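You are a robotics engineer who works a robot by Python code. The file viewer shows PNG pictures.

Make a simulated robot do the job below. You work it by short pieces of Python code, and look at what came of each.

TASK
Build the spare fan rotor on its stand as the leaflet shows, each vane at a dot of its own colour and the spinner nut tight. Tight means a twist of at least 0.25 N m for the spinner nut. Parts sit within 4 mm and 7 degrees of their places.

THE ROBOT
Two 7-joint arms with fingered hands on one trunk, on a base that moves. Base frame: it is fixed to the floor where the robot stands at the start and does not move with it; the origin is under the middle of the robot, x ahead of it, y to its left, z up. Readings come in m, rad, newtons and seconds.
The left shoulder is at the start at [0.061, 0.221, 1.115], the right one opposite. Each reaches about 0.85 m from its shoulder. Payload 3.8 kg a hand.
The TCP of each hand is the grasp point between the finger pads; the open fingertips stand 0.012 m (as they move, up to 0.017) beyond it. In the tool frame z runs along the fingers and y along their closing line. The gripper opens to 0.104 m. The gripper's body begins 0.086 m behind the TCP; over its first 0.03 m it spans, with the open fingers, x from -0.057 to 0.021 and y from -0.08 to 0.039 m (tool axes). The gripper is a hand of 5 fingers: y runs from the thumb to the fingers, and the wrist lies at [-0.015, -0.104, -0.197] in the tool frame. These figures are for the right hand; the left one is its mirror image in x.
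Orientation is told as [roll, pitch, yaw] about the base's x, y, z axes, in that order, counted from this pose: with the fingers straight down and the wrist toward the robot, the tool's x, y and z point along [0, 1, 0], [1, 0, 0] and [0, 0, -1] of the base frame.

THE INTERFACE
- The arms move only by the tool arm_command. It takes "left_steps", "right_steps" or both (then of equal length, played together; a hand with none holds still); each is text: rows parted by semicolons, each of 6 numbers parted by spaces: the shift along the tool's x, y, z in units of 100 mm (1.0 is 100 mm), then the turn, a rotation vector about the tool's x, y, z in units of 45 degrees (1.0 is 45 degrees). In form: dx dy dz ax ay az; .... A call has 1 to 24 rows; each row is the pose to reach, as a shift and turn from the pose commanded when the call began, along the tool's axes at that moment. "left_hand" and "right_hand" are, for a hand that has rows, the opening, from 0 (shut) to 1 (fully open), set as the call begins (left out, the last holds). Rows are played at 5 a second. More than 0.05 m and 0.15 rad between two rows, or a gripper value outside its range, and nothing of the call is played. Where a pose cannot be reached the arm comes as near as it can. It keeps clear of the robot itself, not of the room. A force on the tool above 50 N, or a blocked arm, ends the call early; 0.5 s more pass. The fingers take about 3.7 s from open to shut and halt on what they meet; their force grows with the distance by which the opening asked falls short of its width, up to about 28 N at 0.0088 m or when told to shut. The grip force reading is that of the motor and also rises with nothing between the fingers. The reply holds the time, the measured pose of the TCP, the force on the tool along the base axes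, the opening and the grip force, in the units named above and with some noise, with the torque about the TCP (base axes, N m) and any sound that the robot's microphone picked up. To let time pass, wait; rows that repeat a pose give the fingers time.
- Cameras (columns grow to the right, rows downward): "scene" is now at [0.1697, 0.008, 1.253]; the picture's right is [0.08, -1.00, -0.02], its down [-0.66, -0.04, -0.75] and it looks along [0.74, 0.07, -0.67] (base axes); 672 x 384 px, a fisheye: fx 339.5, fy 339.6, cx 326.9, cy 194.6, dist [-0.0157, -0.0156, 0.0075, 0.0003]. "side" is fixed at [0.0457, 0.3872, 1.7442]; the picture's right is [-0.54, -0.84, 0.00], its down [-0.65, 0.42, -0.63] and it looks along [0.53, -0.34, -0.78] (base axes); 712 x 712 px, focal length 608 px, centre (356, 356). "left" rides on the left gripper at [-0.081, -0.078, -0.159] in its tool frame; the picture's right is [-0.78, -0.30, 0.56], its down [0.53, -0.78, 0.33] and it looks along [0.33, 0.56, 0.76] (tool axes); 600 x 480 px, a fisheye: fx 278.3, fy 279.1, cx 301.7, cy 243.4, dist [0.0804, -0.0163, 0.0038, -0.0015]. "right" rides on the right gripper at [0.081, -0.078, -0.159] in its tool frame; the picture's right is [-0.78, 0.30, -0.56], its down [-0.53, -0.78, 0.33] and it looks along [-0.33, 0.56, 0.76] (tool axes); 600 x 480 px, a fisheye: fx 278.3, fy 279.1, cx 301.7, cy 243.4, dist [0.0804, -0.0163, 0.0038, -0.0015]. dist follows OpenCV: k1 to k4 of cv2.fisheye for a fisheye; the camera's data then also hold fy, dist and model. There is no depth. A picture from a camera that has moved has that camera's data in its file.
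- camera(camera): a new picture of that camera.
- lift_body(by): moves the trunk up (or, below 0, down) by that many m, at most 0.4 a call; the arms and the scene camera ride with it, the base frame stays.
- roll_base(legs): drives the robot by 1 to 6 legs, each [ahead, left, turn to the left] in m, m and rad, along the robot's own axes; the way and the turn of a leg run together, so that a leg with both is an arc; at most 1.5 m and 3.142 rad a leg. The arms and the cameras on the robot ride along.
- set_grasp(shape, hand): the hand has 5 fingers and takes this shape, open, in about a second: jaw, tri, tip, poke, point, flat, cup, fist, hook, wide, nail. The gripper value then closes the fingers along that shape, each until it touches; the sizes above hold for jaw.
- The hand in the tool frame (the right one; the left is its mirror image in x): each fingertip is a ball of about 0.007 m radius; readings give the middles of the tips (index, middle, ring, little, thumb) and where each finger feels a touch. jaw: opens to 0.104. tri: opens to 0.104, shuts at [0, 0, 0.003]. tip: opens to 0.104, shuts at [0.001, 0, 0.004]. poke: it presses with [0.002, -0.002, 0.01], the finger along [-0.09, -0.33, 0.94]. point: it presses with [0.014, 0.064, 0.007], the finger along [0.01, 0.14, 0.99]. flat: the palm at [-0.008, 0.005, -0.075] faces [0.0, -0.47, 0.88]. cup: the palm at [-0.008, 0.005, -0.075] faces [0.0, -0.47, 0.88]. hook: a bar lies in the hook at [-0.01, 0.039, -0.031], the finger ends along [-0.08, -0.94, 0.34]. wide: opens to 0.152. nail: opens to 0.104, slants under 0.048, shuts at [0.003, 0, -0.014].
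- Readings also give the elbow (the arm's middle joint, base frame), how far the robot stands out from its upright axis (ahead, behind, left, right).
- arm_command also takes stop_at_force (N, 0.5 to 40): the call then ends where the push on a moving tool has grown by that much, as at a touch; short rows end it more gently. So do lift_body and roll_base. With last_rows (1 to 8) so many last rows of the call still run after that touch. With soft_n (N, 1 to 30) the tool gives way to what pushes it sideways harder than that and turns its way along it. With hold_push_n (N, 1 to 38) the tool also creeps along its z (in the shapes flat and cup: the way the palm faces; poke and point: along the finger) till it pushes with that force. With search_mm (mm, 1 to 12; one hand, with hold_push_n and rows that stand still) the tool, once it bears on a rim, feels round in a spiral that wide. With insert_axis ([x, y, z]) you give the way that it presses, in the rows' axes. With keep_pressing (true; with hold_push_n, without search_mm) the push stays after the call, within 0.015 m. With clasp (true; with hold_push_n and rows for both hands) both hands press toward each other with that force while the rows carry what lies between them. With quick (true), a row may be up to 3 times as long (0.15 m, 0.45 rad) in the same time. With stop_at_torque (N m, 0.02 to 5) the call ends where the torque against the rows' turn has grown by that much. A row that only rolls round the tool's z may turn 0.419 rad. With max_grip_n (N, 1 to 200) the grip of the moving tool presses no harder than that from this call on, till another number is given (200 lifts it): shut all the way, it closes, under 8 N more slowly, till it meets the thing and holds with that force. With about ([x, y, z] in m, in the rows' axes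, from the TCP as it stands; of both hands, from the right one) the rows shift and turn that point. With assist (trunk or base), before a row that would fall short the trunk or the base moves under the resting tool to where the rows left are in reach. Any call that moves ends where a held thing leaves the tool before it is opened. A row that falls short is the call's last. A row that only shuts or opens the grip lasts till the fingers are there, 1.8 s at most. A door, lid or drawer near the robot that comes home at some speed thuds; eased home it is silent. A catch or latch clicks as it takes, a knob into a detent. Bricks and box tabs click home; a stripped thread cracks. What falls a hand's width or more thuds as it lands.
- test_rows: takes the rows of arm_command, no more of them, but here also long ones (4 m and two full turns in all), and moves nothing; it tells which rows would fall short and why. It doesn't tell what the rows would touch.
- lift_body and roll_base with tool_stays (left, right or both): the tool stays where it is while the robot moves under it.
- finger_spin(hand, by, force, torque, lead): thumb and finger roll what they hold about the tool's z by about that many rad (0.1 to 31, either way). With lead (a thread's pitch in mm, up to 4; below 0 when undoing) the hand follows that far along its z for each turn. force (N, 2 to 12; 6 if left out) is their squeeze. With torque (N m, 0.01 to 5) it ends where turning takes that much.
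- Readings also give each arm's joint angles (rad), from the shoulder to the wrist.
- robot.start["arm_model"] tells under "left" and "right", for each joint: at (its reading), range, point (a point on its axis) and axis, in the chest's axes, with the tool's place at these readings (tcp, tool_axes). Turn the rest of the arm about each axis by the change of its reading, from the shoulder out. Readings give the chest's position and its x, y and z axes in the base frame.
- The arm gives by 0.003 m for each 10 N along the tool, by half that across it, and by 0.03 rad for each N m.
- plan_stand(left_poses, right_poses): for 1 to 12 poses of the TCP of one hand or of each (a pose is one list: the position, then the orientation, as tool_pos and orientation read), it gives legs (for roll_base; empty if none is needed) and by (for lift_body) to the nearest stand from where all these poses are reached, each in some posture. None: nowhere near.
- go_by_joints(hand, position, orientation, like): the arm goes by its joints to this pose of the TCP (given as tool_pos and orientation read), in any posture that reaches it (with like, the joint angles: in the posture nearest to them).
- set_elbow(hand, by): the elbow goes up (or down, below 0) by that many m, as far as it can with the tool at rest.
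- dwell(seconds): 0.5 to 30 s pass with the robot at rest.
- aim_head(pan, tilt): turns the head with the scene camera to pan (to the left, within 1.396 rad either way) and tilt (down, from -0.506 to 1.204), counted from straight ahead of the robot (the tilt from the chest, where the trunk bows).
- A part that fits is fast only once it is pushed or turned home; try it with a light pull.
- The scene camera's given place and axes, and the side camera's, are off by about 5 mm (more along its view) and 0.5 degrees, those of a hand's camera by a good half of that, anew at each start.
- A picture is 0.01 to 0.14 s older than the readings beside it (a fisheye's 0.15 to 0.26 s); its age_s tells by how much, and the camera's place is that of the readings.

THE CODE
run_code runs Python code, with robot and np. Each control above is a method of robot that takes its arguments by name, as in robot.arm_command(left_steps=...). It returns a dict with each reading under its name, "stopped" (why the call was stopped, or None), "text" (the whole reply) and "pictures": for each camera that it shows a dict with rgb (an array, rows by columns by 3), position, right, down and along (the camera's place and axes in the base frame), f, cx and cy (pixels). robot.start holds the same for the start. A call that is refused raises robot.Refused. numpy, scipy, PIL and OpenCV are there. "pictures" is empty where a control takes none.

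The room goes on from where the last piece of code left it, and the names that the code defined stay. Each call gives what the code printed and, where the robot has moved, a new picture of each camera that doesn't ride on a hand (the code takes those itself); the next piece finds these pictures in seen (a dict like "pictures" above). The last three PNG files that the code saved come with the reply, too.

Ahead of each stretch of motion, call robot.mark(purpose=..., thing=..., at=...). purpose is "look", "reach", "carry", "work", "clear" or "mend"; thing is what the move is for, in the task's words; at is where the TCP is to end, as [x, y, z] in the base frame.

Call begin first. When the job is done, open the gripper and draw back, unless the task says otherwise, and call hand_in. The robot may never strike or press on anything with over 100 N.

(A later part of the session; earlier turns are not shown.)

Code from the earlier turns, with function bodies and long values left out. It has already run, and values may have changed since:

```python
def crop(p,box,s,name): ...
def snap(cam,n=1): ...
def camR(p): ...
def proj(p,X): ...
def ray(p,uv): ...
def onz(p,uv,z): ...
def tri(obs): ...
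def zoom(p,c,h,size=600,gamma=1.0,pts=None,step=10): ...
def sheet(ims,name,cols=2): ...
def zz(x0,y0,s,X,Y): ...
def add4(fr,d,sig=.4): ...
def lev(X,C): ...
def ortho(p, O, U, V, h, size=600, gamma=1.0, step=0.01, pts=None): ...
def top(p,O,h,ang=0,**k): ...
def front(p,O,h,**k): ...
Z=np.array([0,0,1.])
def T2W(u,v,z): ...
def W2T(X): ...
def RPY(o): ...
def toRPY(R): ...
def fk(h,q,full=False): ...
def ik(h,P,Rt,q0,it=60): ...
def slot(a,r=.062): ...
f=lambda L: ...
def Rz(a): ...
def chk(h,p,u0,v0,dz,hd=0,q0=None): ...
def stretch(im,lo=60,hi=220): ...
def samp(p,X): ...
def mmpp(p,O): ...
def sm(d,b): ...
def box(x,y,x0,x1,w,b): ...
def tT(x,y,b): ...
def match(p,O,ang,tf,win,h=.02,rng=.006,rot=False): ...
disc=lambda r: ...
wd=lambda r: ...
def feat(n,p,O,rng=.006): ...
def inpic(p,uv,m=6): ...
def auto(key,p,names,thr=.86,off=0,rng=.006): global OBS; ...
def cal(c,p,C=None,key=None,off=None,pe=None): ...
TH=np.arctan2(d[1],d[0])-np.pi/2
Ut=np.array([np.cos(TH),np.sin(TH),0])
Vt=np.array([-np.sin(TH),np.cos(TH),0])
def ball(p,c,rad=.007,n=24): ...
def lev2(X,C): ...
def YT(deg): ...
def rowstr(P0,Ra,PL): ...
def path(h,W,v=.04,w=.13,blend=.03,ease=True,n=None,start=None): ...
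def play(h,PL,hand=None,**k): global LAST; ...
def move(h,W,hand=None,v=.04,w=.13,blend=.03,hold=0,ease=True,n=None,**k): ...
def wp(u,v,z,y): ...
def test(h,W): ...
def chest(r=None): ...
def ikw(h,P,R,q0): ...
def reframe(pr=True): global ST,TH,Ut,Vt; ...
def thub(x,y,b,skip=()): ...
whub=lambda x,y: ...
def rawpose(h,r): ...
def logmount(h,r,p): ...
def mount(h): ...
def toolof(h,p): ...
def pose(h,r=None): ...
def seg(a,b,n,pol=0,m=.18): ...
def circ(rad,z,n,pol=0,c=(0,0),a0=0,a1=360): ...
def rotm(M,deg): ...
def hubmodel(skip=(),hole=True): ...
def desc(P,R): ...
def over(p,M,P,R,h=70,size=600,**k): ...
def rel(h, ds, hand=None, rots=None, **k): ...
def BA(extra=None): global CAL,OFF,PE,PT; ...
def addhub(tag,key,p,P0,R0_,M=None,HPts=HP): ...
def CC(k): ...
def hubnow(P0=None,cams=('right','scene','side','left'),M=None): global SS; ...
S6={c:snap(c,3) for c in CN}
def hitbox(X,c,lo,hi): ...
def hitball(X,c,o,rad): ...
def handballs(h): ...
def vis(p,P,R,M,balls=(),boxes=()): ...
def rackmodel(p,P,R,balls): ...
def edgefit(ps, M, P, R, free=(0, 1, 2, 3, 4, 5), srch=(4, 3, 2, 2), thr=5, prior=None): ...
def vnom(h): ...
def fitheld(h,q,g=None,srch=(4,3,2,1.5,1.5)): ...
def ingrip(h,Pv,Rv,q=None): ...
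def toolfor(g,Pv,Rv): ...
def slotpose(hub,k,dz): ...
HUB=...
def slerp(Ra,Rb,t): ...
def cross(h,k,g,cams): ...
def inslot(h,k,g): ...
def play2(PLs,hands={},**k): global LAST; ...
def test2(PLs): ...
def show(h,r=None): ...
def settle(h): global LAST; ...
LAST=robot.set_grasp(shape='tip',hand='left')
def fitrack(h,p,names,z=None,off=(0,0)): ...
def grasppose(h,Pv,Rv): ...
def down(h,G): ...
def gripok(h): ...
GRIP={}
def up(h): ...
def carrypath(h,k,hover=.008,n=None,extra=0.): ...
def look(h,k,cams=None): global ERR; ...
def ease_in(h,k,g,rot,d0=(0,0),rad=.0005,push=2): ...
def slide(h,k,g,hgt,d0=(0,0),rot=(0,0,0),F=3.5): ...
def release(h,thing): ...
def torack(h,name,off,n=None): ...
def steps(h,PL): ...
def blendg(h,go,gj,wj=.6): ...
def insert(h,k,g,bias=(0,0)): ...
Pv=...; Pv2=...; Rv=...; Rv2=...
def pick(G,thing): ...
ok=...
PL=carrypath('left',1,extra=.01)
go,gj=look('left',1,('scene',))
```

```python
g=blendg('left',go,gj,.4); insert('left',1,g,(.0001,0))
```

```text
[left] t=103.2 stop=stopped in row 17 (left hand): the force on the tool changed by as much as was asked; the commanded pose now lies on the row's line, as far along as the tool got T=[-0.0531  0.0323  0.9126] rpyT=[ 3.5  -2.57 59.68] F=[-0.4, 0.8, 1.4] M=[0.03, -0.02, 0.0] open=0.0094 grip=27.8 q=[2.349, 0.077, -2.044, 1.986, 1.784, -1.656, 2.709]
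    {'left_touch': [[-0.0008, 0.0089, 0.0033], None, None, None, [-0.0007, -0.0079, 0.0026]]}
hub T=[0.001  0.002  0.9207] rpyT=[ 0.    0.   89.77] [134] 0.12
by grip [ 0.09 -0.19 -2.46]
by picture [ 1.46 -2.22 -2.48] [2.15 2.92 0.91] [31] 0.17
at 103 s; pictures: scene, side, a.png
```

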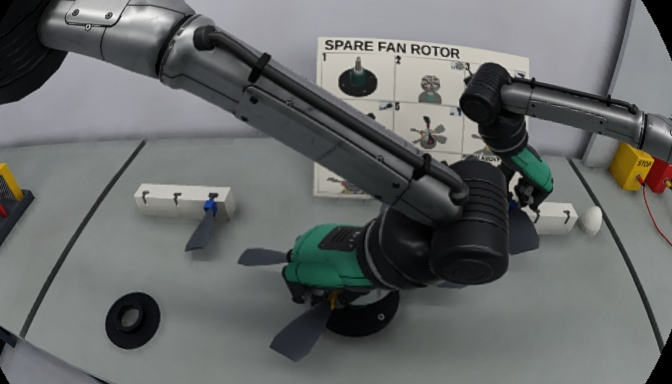

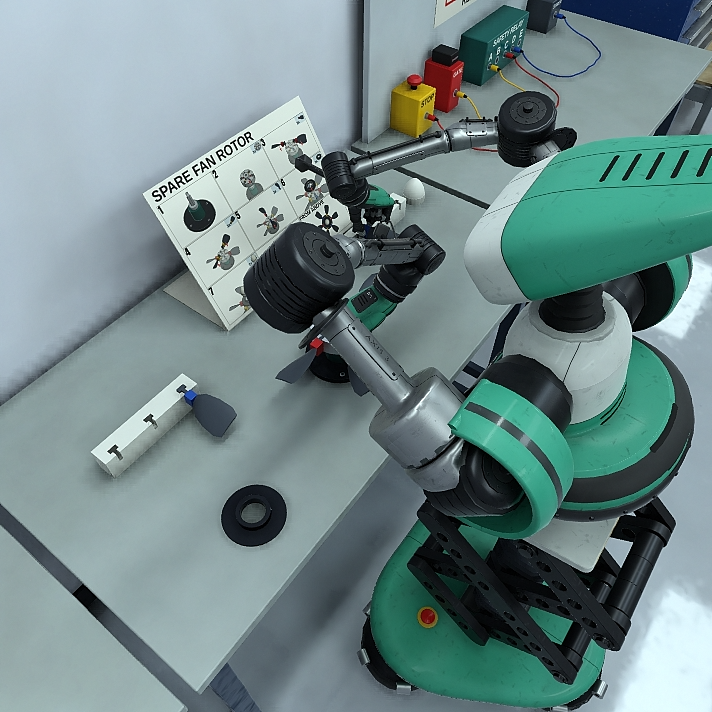

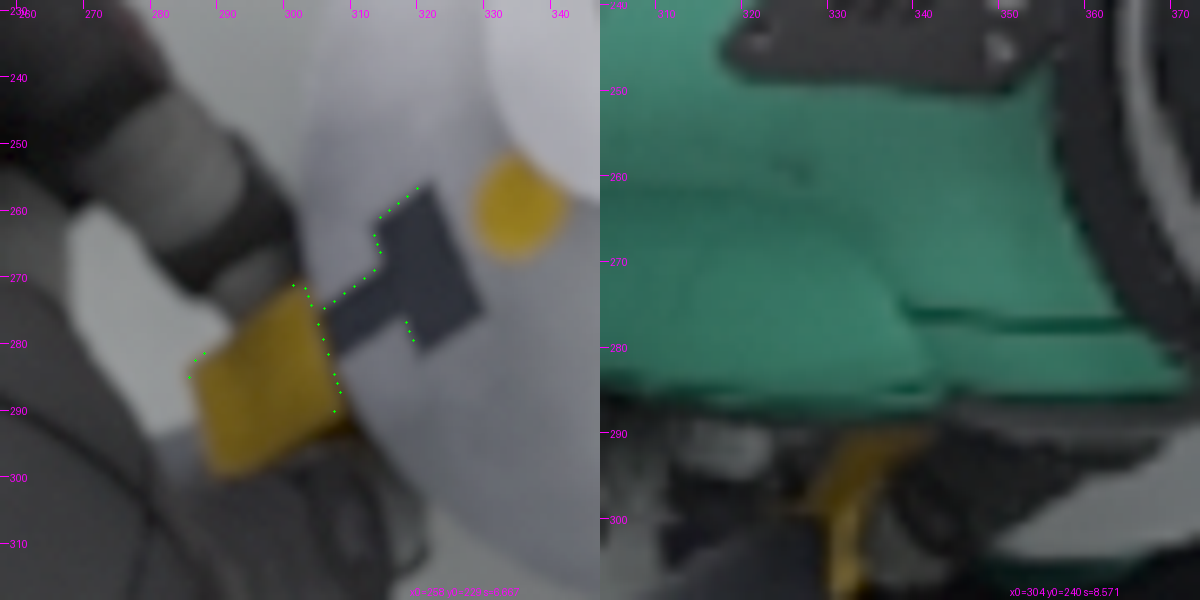

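```python
FILLED=[3,0,4,1]
def gap(PLs):
    n=max(len(v) for v in PLs.values()); o=[]
    for i in range(n):
        X={}
        for h in PLs:
            P_,R_=PLs[h][min(i,len(PLs[h])-1)]; s=1 if h=='right' else -1
            X[h]=P_+np.array([[0,0,0],[s*.081,-.078,-.159],[-s*.015,-.104,-.197],[-s*.015,-.05,-.13],[-s*.09,0,0]])@R_.T
        o.append(np.linalg.norm(X['left'][:,None]-X['right'][None],axis=2).min())
    return np.round(o,3)
if release('left','second yellow vane'):
    HUB['right']=(T2W(0,.0003,.920),Rz(TH+np.radians(89.75)))
    PLf=torack('left','LTb',.0013); PR=[pose('right')]*8+carrypath('right',2,extra=.012); gp=gap({'right':PR,'left':PLf}); print(steps('right',PR),steps('left',PLf),gp)
    if gp.min()>.13 and test2({'right':PR,'left':PLf}):
        robot.mark(purpose='carry',thing='first blue vane',at=list(PR[-1][0]-Z*.032))
        play2({'right':PR,'left':PLf}); settle('right'); go,gj=look('right',2,('scene',))
```

```text
[left] t=104.7 stop=None T=[-0.0527  0.0313  0.9109] rpyT=[ 3.65 -2.62 59.69] F=[-0.4, 0.5, -0.1] M=[0.0, -0.01, 0.02] open=0.0343 grip=0.1 q=[2.347, 0.077, -2.046, 1.984, 1.782, -1.655, 2.709]
    {'left_mean force': [-0.13, 0.11, 0.73]}
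(np.float64(0.0335302288833348), 0.06552083262697521, 20) (np.float64(0.028591943001193634), 0.050371657972061196, 15) [0.144 0.142 0.138 0.137 0.145 0.161 0.181 0.206 0.229 0.237 0.235 0.234 0.221 0.196 0.173 0.157 0.152 0.153 0.149 0.146]
20 ['every row is in reach']
[right] t=109.2 stop=None T=[-0.0568 -0.0298  0.9434] rpyT=[ -3.4   -3.14 -59.86] F=[0.3, 0.2, 0.0] M=[0.04, -0.02, -0.01] open=0.0082 grip=28.2 q=[2.424, 0.105, -2.009, 1.995, 1.845, -1.693, 2.67]
    {'right_touch': [[0.0008, 0.0103, 0.0047], None, None, None, [0.0001, -0.0059, 0.0031]]}
[left] t=109.2 stop=None T=[0.1291 0.2566 0.8888] rpyT=[-0.05  0.27 89.96] F=[0.4, 0.3, -0.5] M=[-0.01, 0.03, 0.0] open=0.0335 grip=0.0 q=[2.171, 0.518, -2.253, 1.513, 1.553, -1.637, 2.424]
[right] t=109.7 stop=None T=[-0.0568 -0.03    0.9435] rpyT=[ -3.4   -3.09 -59.82] F=[0.0, 0.1, -0.5] M=[0.03, 0.05, -0.01] open=0.0082 grip=28.2 q=[2.424, 0.106, -2.009, 1.997, 1.845, -1.693, 2.67]
    {'right_mean force': [-0.09, -0.2, -0.6], 'right_touch': [[0.0016, 0.0102, 0.0037], None, None, None, [0.0005, -0.0061, 0.0029]]}
vane T=[-0.0354 -0.0194  0.9484] rpyT=[   0.42    0.53 -150.  ] {'n': [117], 'med': 0.16, 'sd': array([0.09, 0.35, 0.43, 6.95, 5.59, 4.7 ])} in tool [ 0.0236  0.0019 -0.0062]
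hub T=[-0.0011  0.0007  0.919 ] rpyT=[ 0.    0.   89.87] {'n': [211], 'med': 0.14, 'sd': array([0.03, 0.06, 0.12, 0.77])}
own top [ 0.65  0.36 29.44] bottom [0.45 0.52 7.45] rot [0.42 0.53 0.13]
scene [ 0.5876 -0.7195  0.    ] [53] 0.18
joint top [-0.55 -1.14 31.8 ] bottom [-0.59 -0.63  9.8 ] rot [ 1.32  0.12 -0.02]
{'n': [116, 45], 'med': 0.31, 'sd': array([0.07, 0.18, 0.23, 6.22, 7.68, 5.62])}
at 110 s; pictures: scene, side, a.png
```

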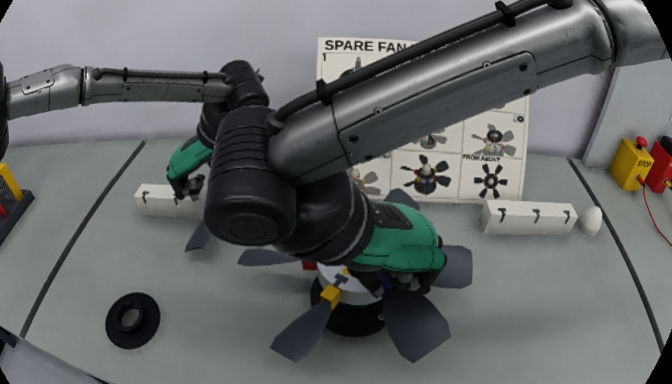

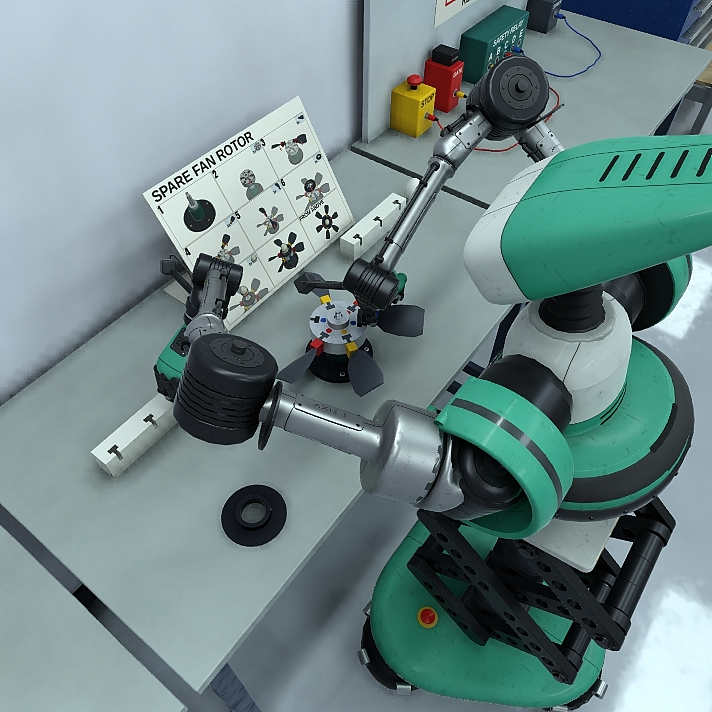

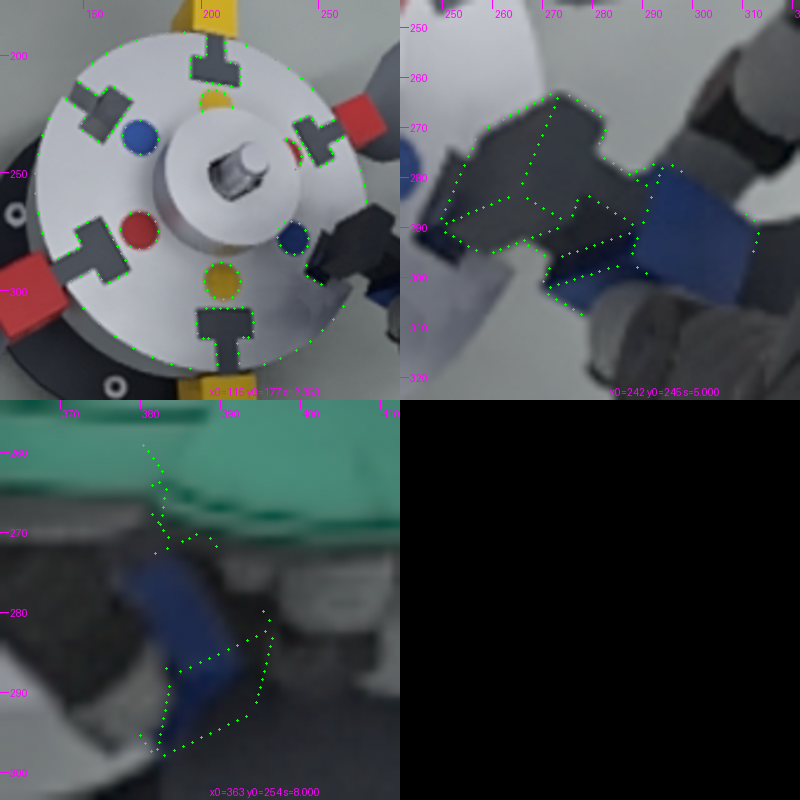

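```python
g=blendg('right',go,gj,.2)
go2,gj2=look('right',2,('side',))
g2=blendg('right',go2,gj2,.5); print((g[0]-g2[0])*1e3)
if np.linalg.norm(g[0]-g2[0])<.0012:
    g=((g[0]+g2[0])/2,slerp(g[1],g2[1],.5)); insert('right',2,g,(.0001,0))
```

```text
vane T=[-0.0354 -0.0194  0.9483] rpyT=[   0.44    0.55 -150.01] {'n': [117], 'med': 0.16, 'sd': array([0.09, 0.34, 0.42, 6.71, 5.37, 4.68])} in tool [ 0.0235  0.0019 -0.0061]
hub T=[-0.0011  0.0007  0.919 ] rpyT=[ 0.    0.   89.87] {'n': [211], 'med': 0.14, 'sd': array([0.03, 0.06, 0.12, 0.77])}
own top [ 0.71  0.41 29.34] bottom [0.5  0.58 7.34] rot [0.44 0.55 0.12]
side [ 0.8825 -0.4782  0.    ] [206] 0.1
joint top [ 0.48  0.15 29.73] bottom [0.31 0.34 7.73] rot [0.47 0.42 0.08]
{'n': [112, 69], 'med': 0.16, 'sd': array([0.06, 0.15, 0.18, 5.8 , 4.96, 4.57])}
[ 0.1538 -0.1864 -0.3936]
[right] t=113.8 stop=stopped in row 17 (right hand): the force on the tool changed by as much as was asked; the commanded pose now lies on the row's line, as far along as the tool got T=[-0.0567 -0.0277  0.9122] rpyT=[ -3.77  -2.29 -59.67] F=[-0.9, 0.2, 1.1] M=[-0.02, 0.0, -0.03] open=0.0082 grip=27.4 q=[2.363, 0.08, -2.047, 1.991, 1.801, -1.649, 2.704]
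    {'right_touch': [[0.0016, 0.0096, 0.0038], None, None, None, [0.0007, -0.0061, 0.0027]]}
hub T=[-0.001   0.0021  0.9189] rpyT=[ 0.    0.   89.52] [109] 0.15
by grip [ 0.02 -0.32 -1.73]
by picture [ 0.92  1.59 -1.3 ] [-4.42  2.34 -1.74] [33] 0.14
at 114 s; pictures: scene, side, a.png
```

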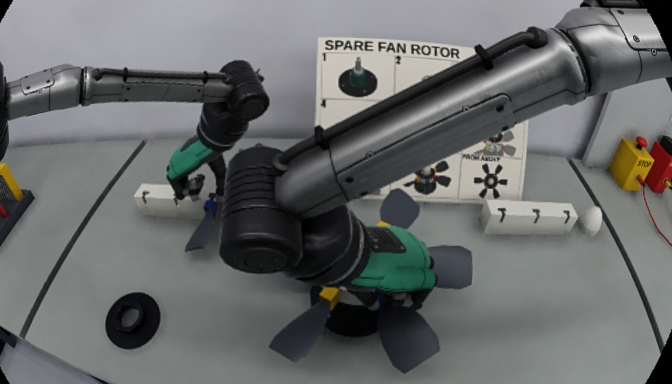

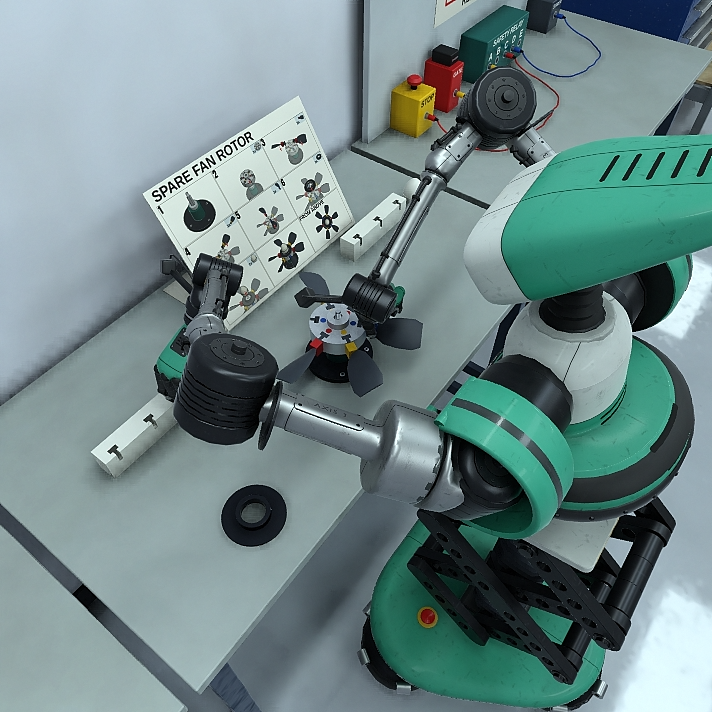

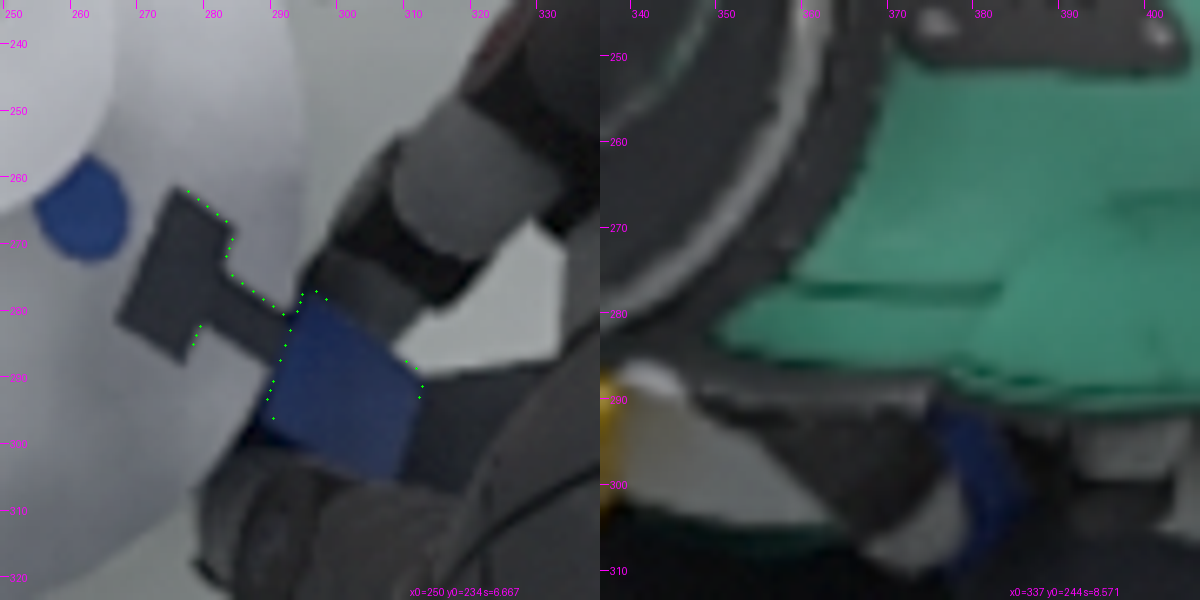

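```python
FILLED=[3,0,4,1,2]
N0=tri([(CC(('S0','scene')),zz(400,60,5,512,275)),(CC(('S0','side')),zz(324,167,5,1052,125)),(CC(('S0','right')),zz(227,122,5,1125,987)),(CC(('S1','scene')),(592,221))]); print(W2T(N0[0]),N0[1])
N=N0[0]*[1,1,0]+Z*.848
sheet([front(CC(k),N,.05,size=500) for k in(('S0','scene'),('S0','side'),('S1','scene'),('S2','right'))]+[front(cal('right',S6['right']),N,.05,size=500),front(CC(('S0','right')),N,.05,size=500)],'a.png',3)
M=circ(.052,0,60,1); pp=[CC(k) for k in(('S0','left'),('S5','left'),('S0','side'),('S5','scene'),('S5','right'))]
RG,_,i=edgefit(pp,M,T2W(-.09,.338,.820),np.eye(3),(0,1,2)); print(W2T(RG),i)
sheet([top(pp[1],RG,.06,size=500,gamma=.45),top(pp[2],RG+Z*.012,.06,size=500,gamma=.45),top(pp[4],RG+Z*.012,.06,size=500,gamma=.45),front(pp[4],RG,.06,size=500,gamma=.45),front(CC(('S2','right')),RG,.06,size=500,gamma=.45),top(pp[3],RG+Z*.012,.06,size=500,gamma=.45)],'b.png',3)
# partition and things on the next bench
print(W2T(onz(CC(('S0','side')),np.array([[366,143.],[352,150],[560,243],[415,138]]),.818)))
```

```text
[ 0.1488 -0.4889  0.8503] [array([-0.6,  0.9]), array([ 1.3, -1.1]), array([-0.4,  0.3]), array([-0.2, -1.6])]
[-0.0917  0.3389  0.8206] {'n': [60, 60, 60, 60, 60], 'med': 0.23, 'sd': array([0.07, 0.08, 0.16])}
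[[ 0.3918 -0.6217  0.818 ]
 [ 0.4019 -0.5726  0.818 ]
 [-0.1999 -0.563   0.818 ]
 [ 0.3001 -0.7214  0.818 ]]
at 114 s; pictures: a.png, b.png
```

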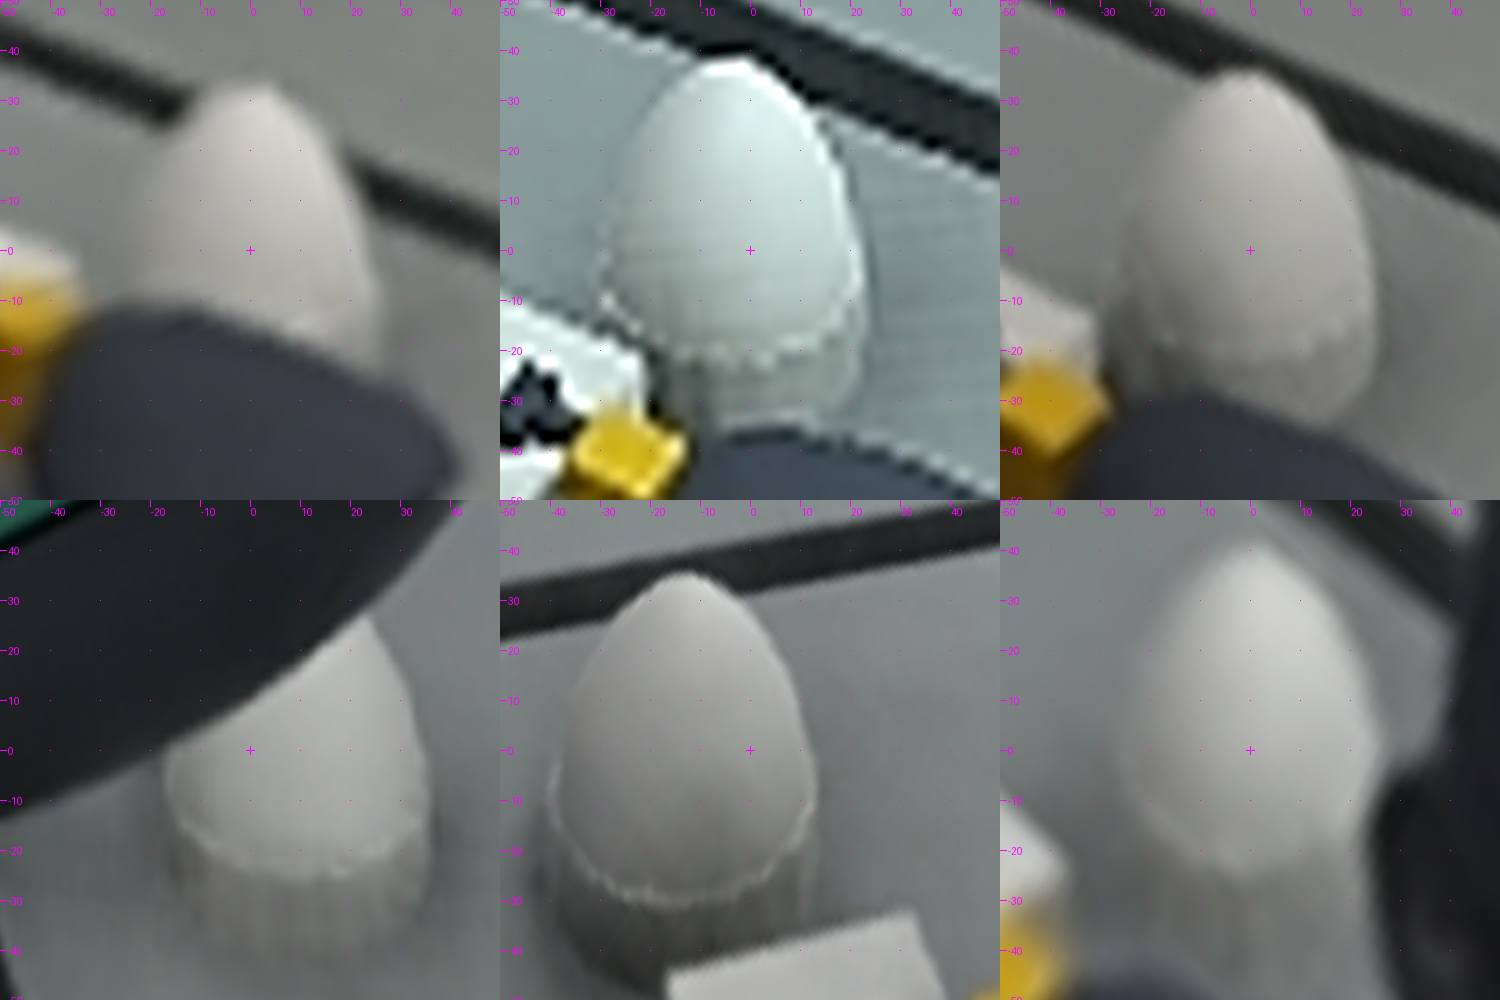

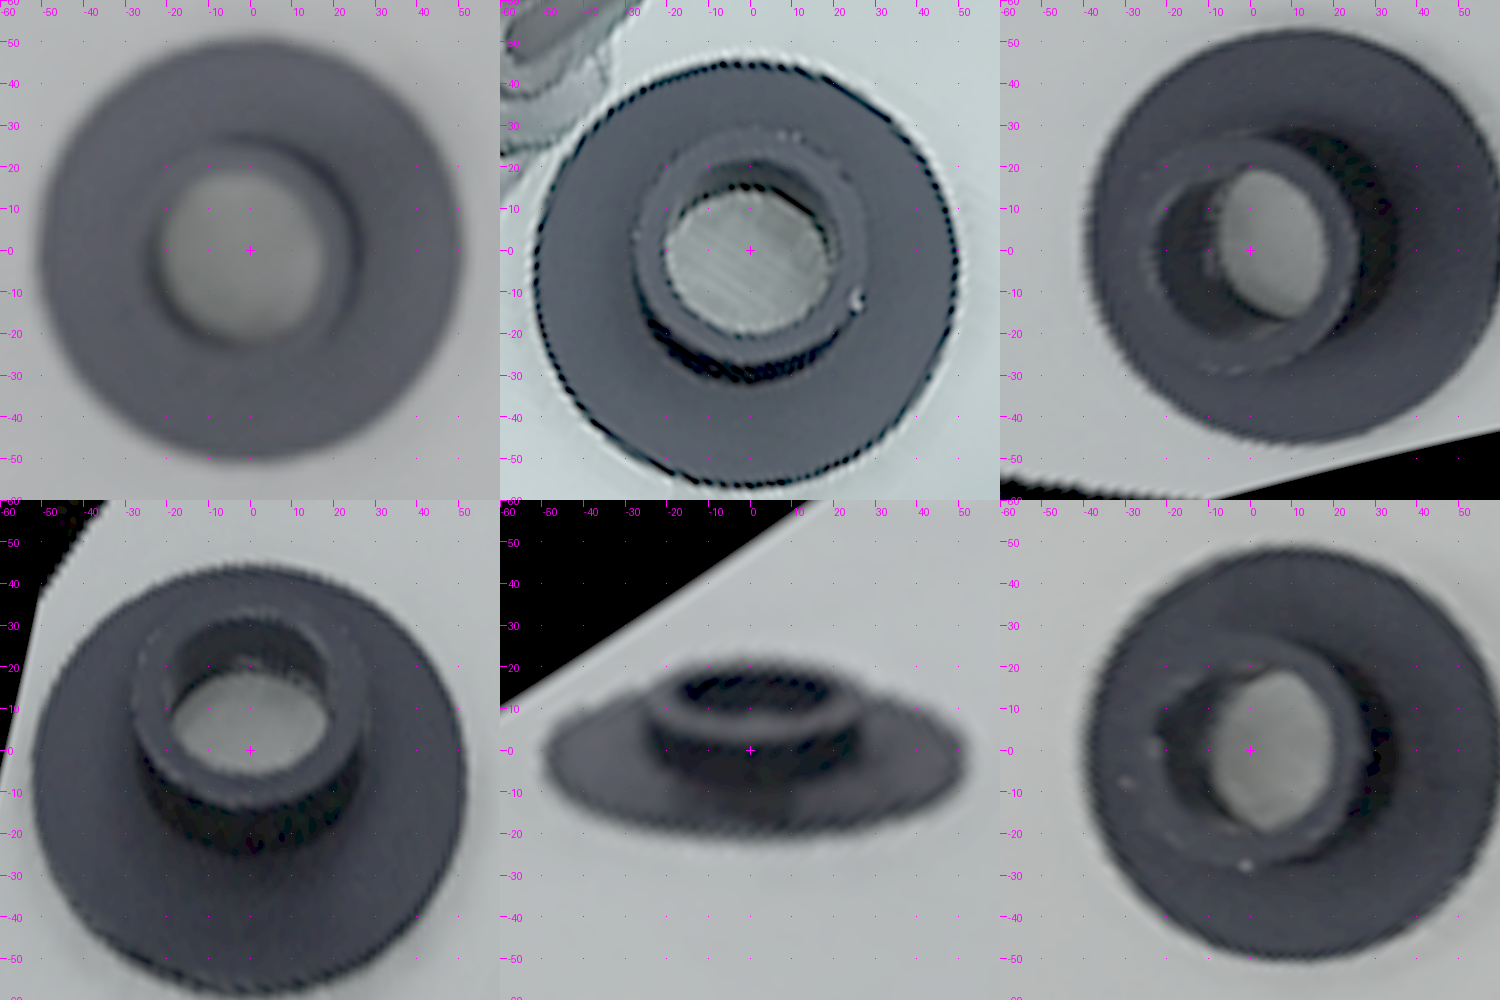

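```python
NUT=T2W(.161,-.497,.818)
Pv,Rv,im=fitrack('left',cal('left',snap('left',4)),['LTb'],z=.8735,off=(0,.001)); im.save('c.png')
if release('right','first blue vane'):
    P_,R_=pose('right'); PR=path('right',[(P_+Z*.055,R_),(NUT+Z*.145+Vt*.02,YT(0)),(NUT+Z*.102,YT(0))],v=.038,blend=.022); print(steps('right',PR))
    if test2({'right':PR}):
        robot.mark(purpose='reach',thing='spinner nut',at=list(NUT+Z*.018))
        play('right',PR,hand=1); LAST=robot.set_grasp(shape='tri',hand='right'); show('right')
        Pv,Rv,im=fitrack('left',cal('left',snap('left',4)),['LTb'],z=.8735,off=(0,.001))
        if np.linalg.norm((Pv-PT['LTb'])[:2])<.004:
            ok=pick({'left':grasppose('left',Pv,Rv)},'second blue vane')
            PL=carrypath('left',5,extra=.005); print(steps('left',PL)); test2({'left':PL})
crop(snap('right',4),(0,0,600,480),2,'a.png')
```

```text
LTb T=[0.151  0.256  0.8735] rpyT=[   0.     3.6 -180. ] {'n': [44], 'med': 0.17, 'sd': array([0.08, 0.08])}
[right] t=115.3 stop=None T=[-0.0575 -0.0283  0.9118] rpyT=[ -3.93  -2.36 -59.82] F=[0.1, 0.5, 0.4] M=[0.02, 0.0, 0.01] open=0.0325 grip=0.1 q=[2.363, 0.08, -2.049, 1.991, 1.801, -1.649, 2.704]
    {'right_mean force': [0.05, -0.33, 0.6]}
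(np.float64(0.03667906096995512), 0.07703490868784366, 18)
18 ['every row is in reach']
[right] t=119.3 stop=None T=[ 0.1627 -0.4979  0.924 ] rpyT=[-0.21  0.07  0.28] F=[-0.6, 0.2, 0.6] M=[-0.02, 0.03, 0.01] open=0.1022 grip=0.0 q=[2.171, 1.276, -2.1, 1.34, 1.691, -0.836, 0.033]
[right] t=120.2 stop=None T=[ 0.1626 -0.4976  0.9241] rpyT=[-0.25  0.08  0.25] F=[-0.7, -0.7, 0.3] M=[-0.02, 0.0, -0.02] open=0.1 grip=0.0 q=[2.173, 1.276, -2.1, 1.344, 1.688, -0.838, 0.037]
LTb T=[0.151  0.256  0.8735] rpyT=[   0.     3.6 -180. ] {'n': [50], 'med': 0.24, 'sd': array([0.08, 0.08])}
[left] t=121.5 stop=None T=[0.1279 0.2581 0.8662] rpyT=[-0.1   0.15 89.96] F=[0.0, 0.0, -0.7] M=[0.0, 0.02, -0.01] open=0.025 grip=0.1 q=[2.079, 0.536, -2.201, 1.497, 1.482, -1.642, 2.443]
[array([-0.0004,  0.0021,  0.0017])]
[left] t=123.0 stop=None T=[0.1281 0.258  0.8658] rpyT=[-0.11  0.16 89.94] F=[0.4, 0.2, 0.1] M=[0.02, -0.03, -0.02] open=0.0095 grip=28.1 q=[2.08, 0.536, -2.201, 1.499, 1.482, -1.642, 2.445]
    {'left_mean force': [-0.26, -0.05, 0.08], 'left_touch': [[-0.0012, 0.0074, 0.0048], None, None, None, [0.0, -0.0092, 0.0029]]}
[left] t=124.9 stop=None T=[0.1275 0.2574 0.8993] rpyT=[-0.07  0.13 89.95] F=[-0.4, 0.2, 0.0] M=[-0.02, -0.02, 0.02] open=0.0094 grip=28.0 q=[2.131, 0.555, -2.169, 1.517, 1.501, -1.698, 2.416]
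    {'left_touch': [[-0.0006, 0.0068, 0.004], None, None, None, [0.0001, -0.0088, 0.002]]}
vane T=[0.1483 0.2585 0.9052] rpyT=[  2.43   4.01 179.67] {'n': [121], 'med': 0.19, 'sd': array([0.21, 0.29, 0.52, 6.37, 4.64, 4.88])} in tool [-0.0208  0.0012 -0.0058]
(np.float64(0.026865726255198417), 0.13587824356769043, 22)
22 ['every row is in reach']
at 125 s; pictures: scene, side, c.png, b.png, a.png
```

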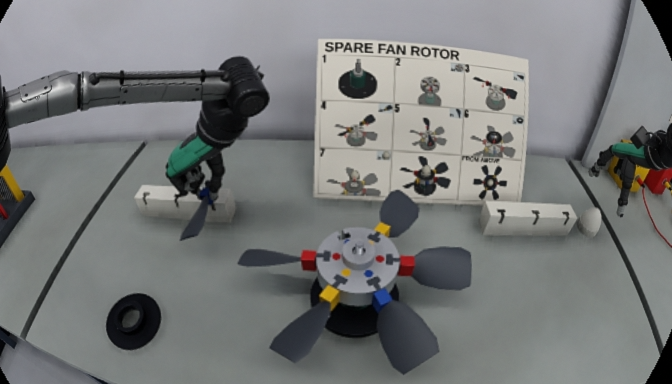

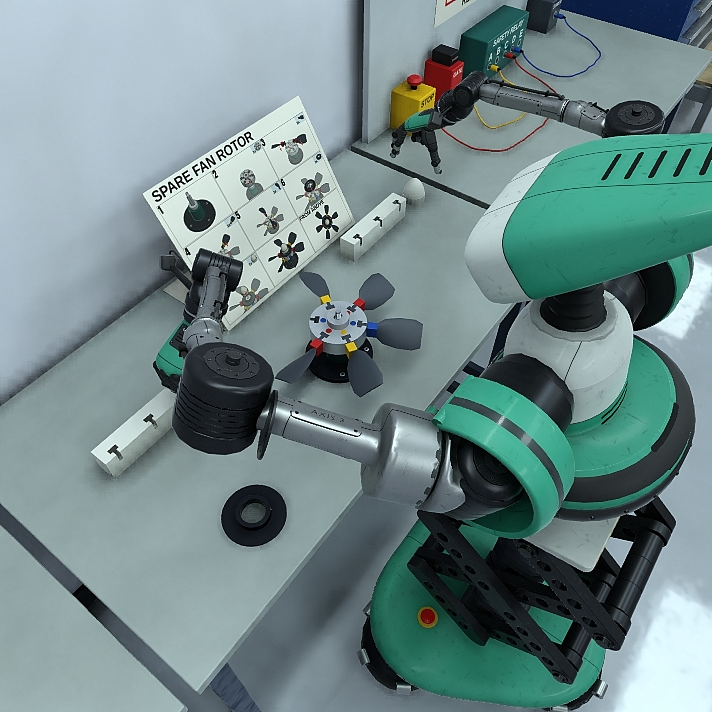

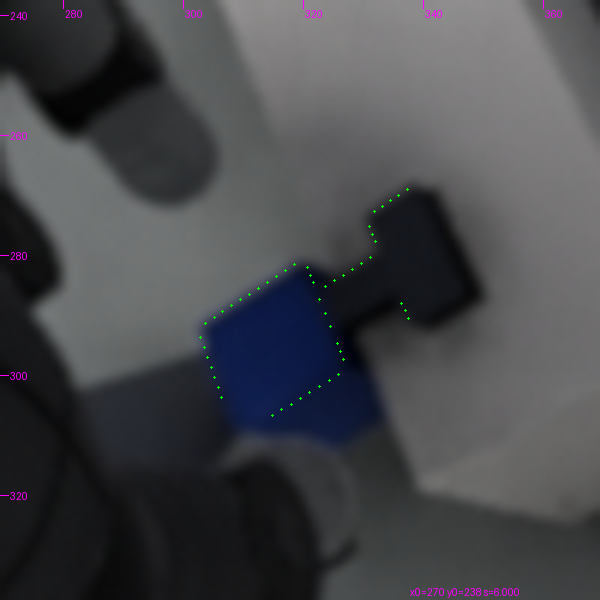

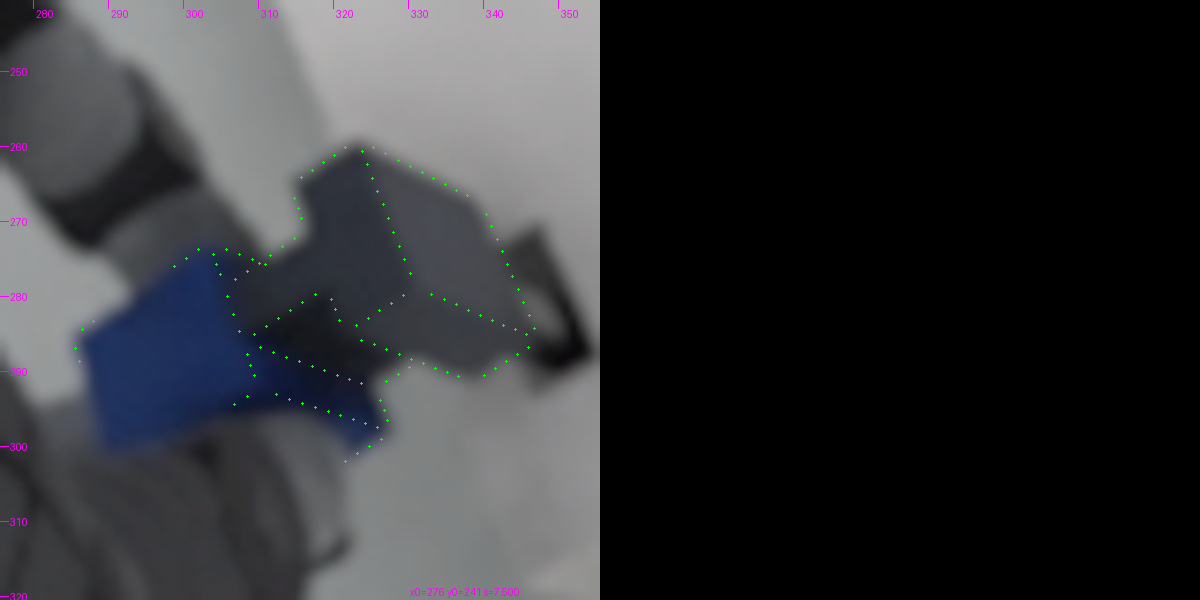

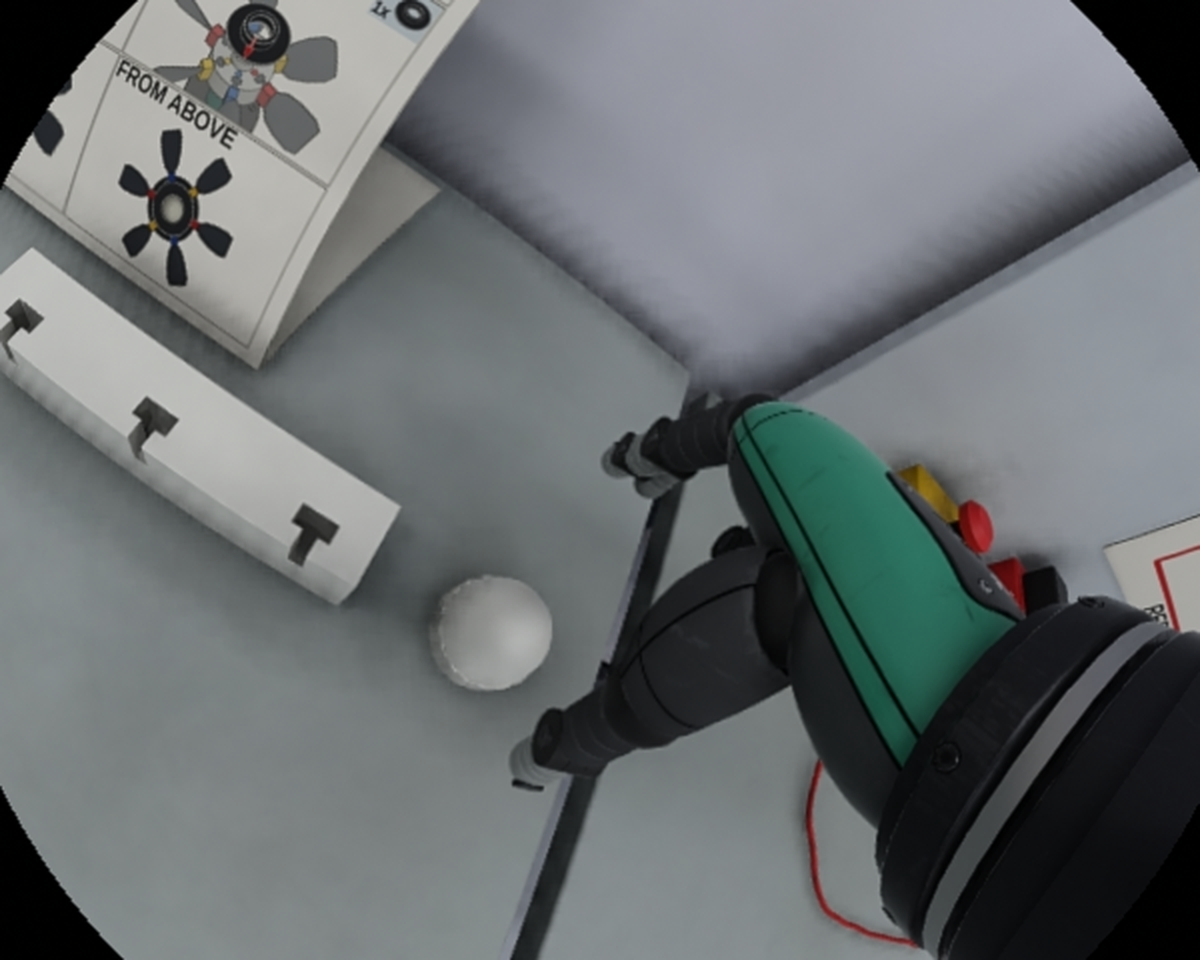

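```python
HUB['left']=(T2W(.001,.0015,.9196),Rz(TH+np.radians(89.55)))
PL=carrypath('left',5,extra=.008)
robot.mark(purpose='carry',thing='second blue vane',at=list(PL[-1][0]-Z*.032))
play('left',PL); settle('left'); go,gj=look('left',5,('scene',))
```

```text
[left] t=129.9 stop=None T=[0.0525 0.029  0.944 ] rpyT=[  3.84  -2.08 -60.11] F=[-0.4, -0.6, -0.4] M=[-0.01, 0.01, 0.01] open=0.0094 grip=28.5 q=[2.215, 0.768, -2.014, 2.007, 1.656, -0.67, 0.161]
    {'left_touch': [[-0.0012, 0.0071, 0.0034], None, None, None, [0.0003, -0.0087, 0.002]]}
[left] t=130.4 stop=None T=[0.0527 0.0289 0.9435] rpyT=[  3.83  -2.04 -60.09] F=[0.5, -0.8, -0.7] M=[0.03, -0.01, 0.02] open=0.0094 grip=27.8 q=[2.215, 0.766, -2.014, 2.005, 1.656, -0.668, 0.161]
    {'left_mean force': [0.27, -0.04, -0.27], 'left_touch': [[-0.001, 0.007, 0.0049], None, None, None, [0.0, -0.0088, 0.0021]]}
vane T=[0.0346 0.0177 0.9482] rpyT=[ 0.03 -0.46 29.61] {'n': [115], 'med': 0.24, 'sd': array([0.43, 0.18, 0.63, 6.43, 5.08, 5.73])} in tool [-0.0209  0.0008 -0.006 ]
hub T=[ 0.0015 -0.0002  0.9193] rpyT=[ 0.    0.   89.49] {'n': [207], 'med': 0.14, 'sd': array([0.05, 0.05, 0.12, 0.93])}
own top [-1.31 -0.7  28.91] bottom [-1.14 -0.68  6.91] rot [ 0.03 -0.46  0.12]
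scene [-2.4112 -0.207   0.    ] [202] 0.2
joint top [-2.12  0.38 30.72] bottom [-2.12  0.41  8.72] rot [ 0.07 -0.   -0.1 ]
{'n': [116, 117], 'med': 0.24, 'sd': array([0.2 , 0.08, 0.27, 5.8 , 4.69, 4.94])}
at 130 s; pictures: scene, side, a.png
```

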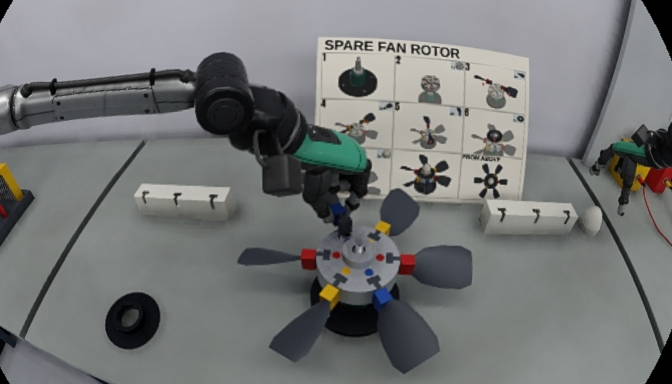

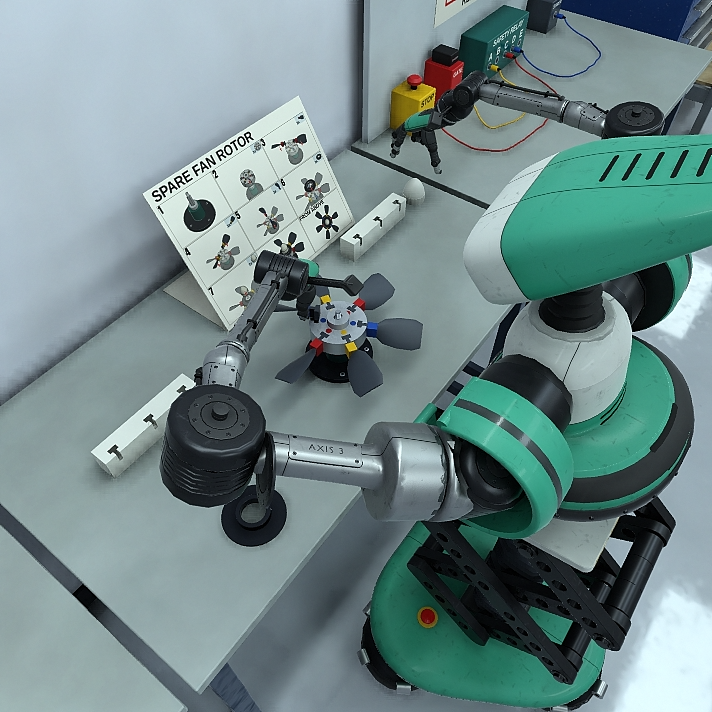

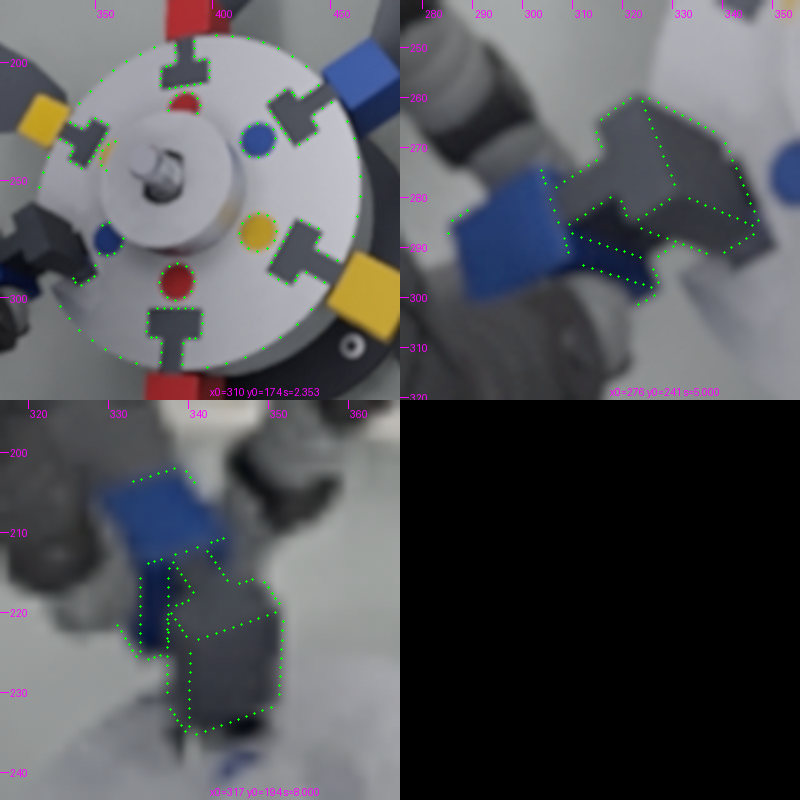

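```python
g=blendg('left',go,gj,.65); insert('left',5,g,(.0001,0))
```

```text
[left] t=134.5 stop=stopped in row 17 (left hand): the force on the tool changed by as much as was asked; the commanded pose now lies on the row's line, as far along as the tool got T=[0.0553 0.0313 0.9121] rpyT=[  3.94  -1.99 -60.11] F=[-0.8, 0.9, 1.7] M=[-0.01, 0.0, 0.01] open=0.0094 grip=27.6 q=[2.152, 0.757, -2.044, 1.998, 1.571, -0.618, 0.192]
    {'left_touch': [[-0.0002, 0.0074, 0.0043], None, None, None, [-0.0007, -0.0087, 0.0026]]}
hub T=[0.0016 0.0011 0.9195] rpyT=[ 0.    0.   89.95] [90] 0.12
by grip [ 0.78 -0.68 -1.63]
by picture [ 1.32 -1.75 -2.07] [-0.04  5.55 -1.65] [29] 0.17
at 134 s; pictures: scene, side, a.png
```

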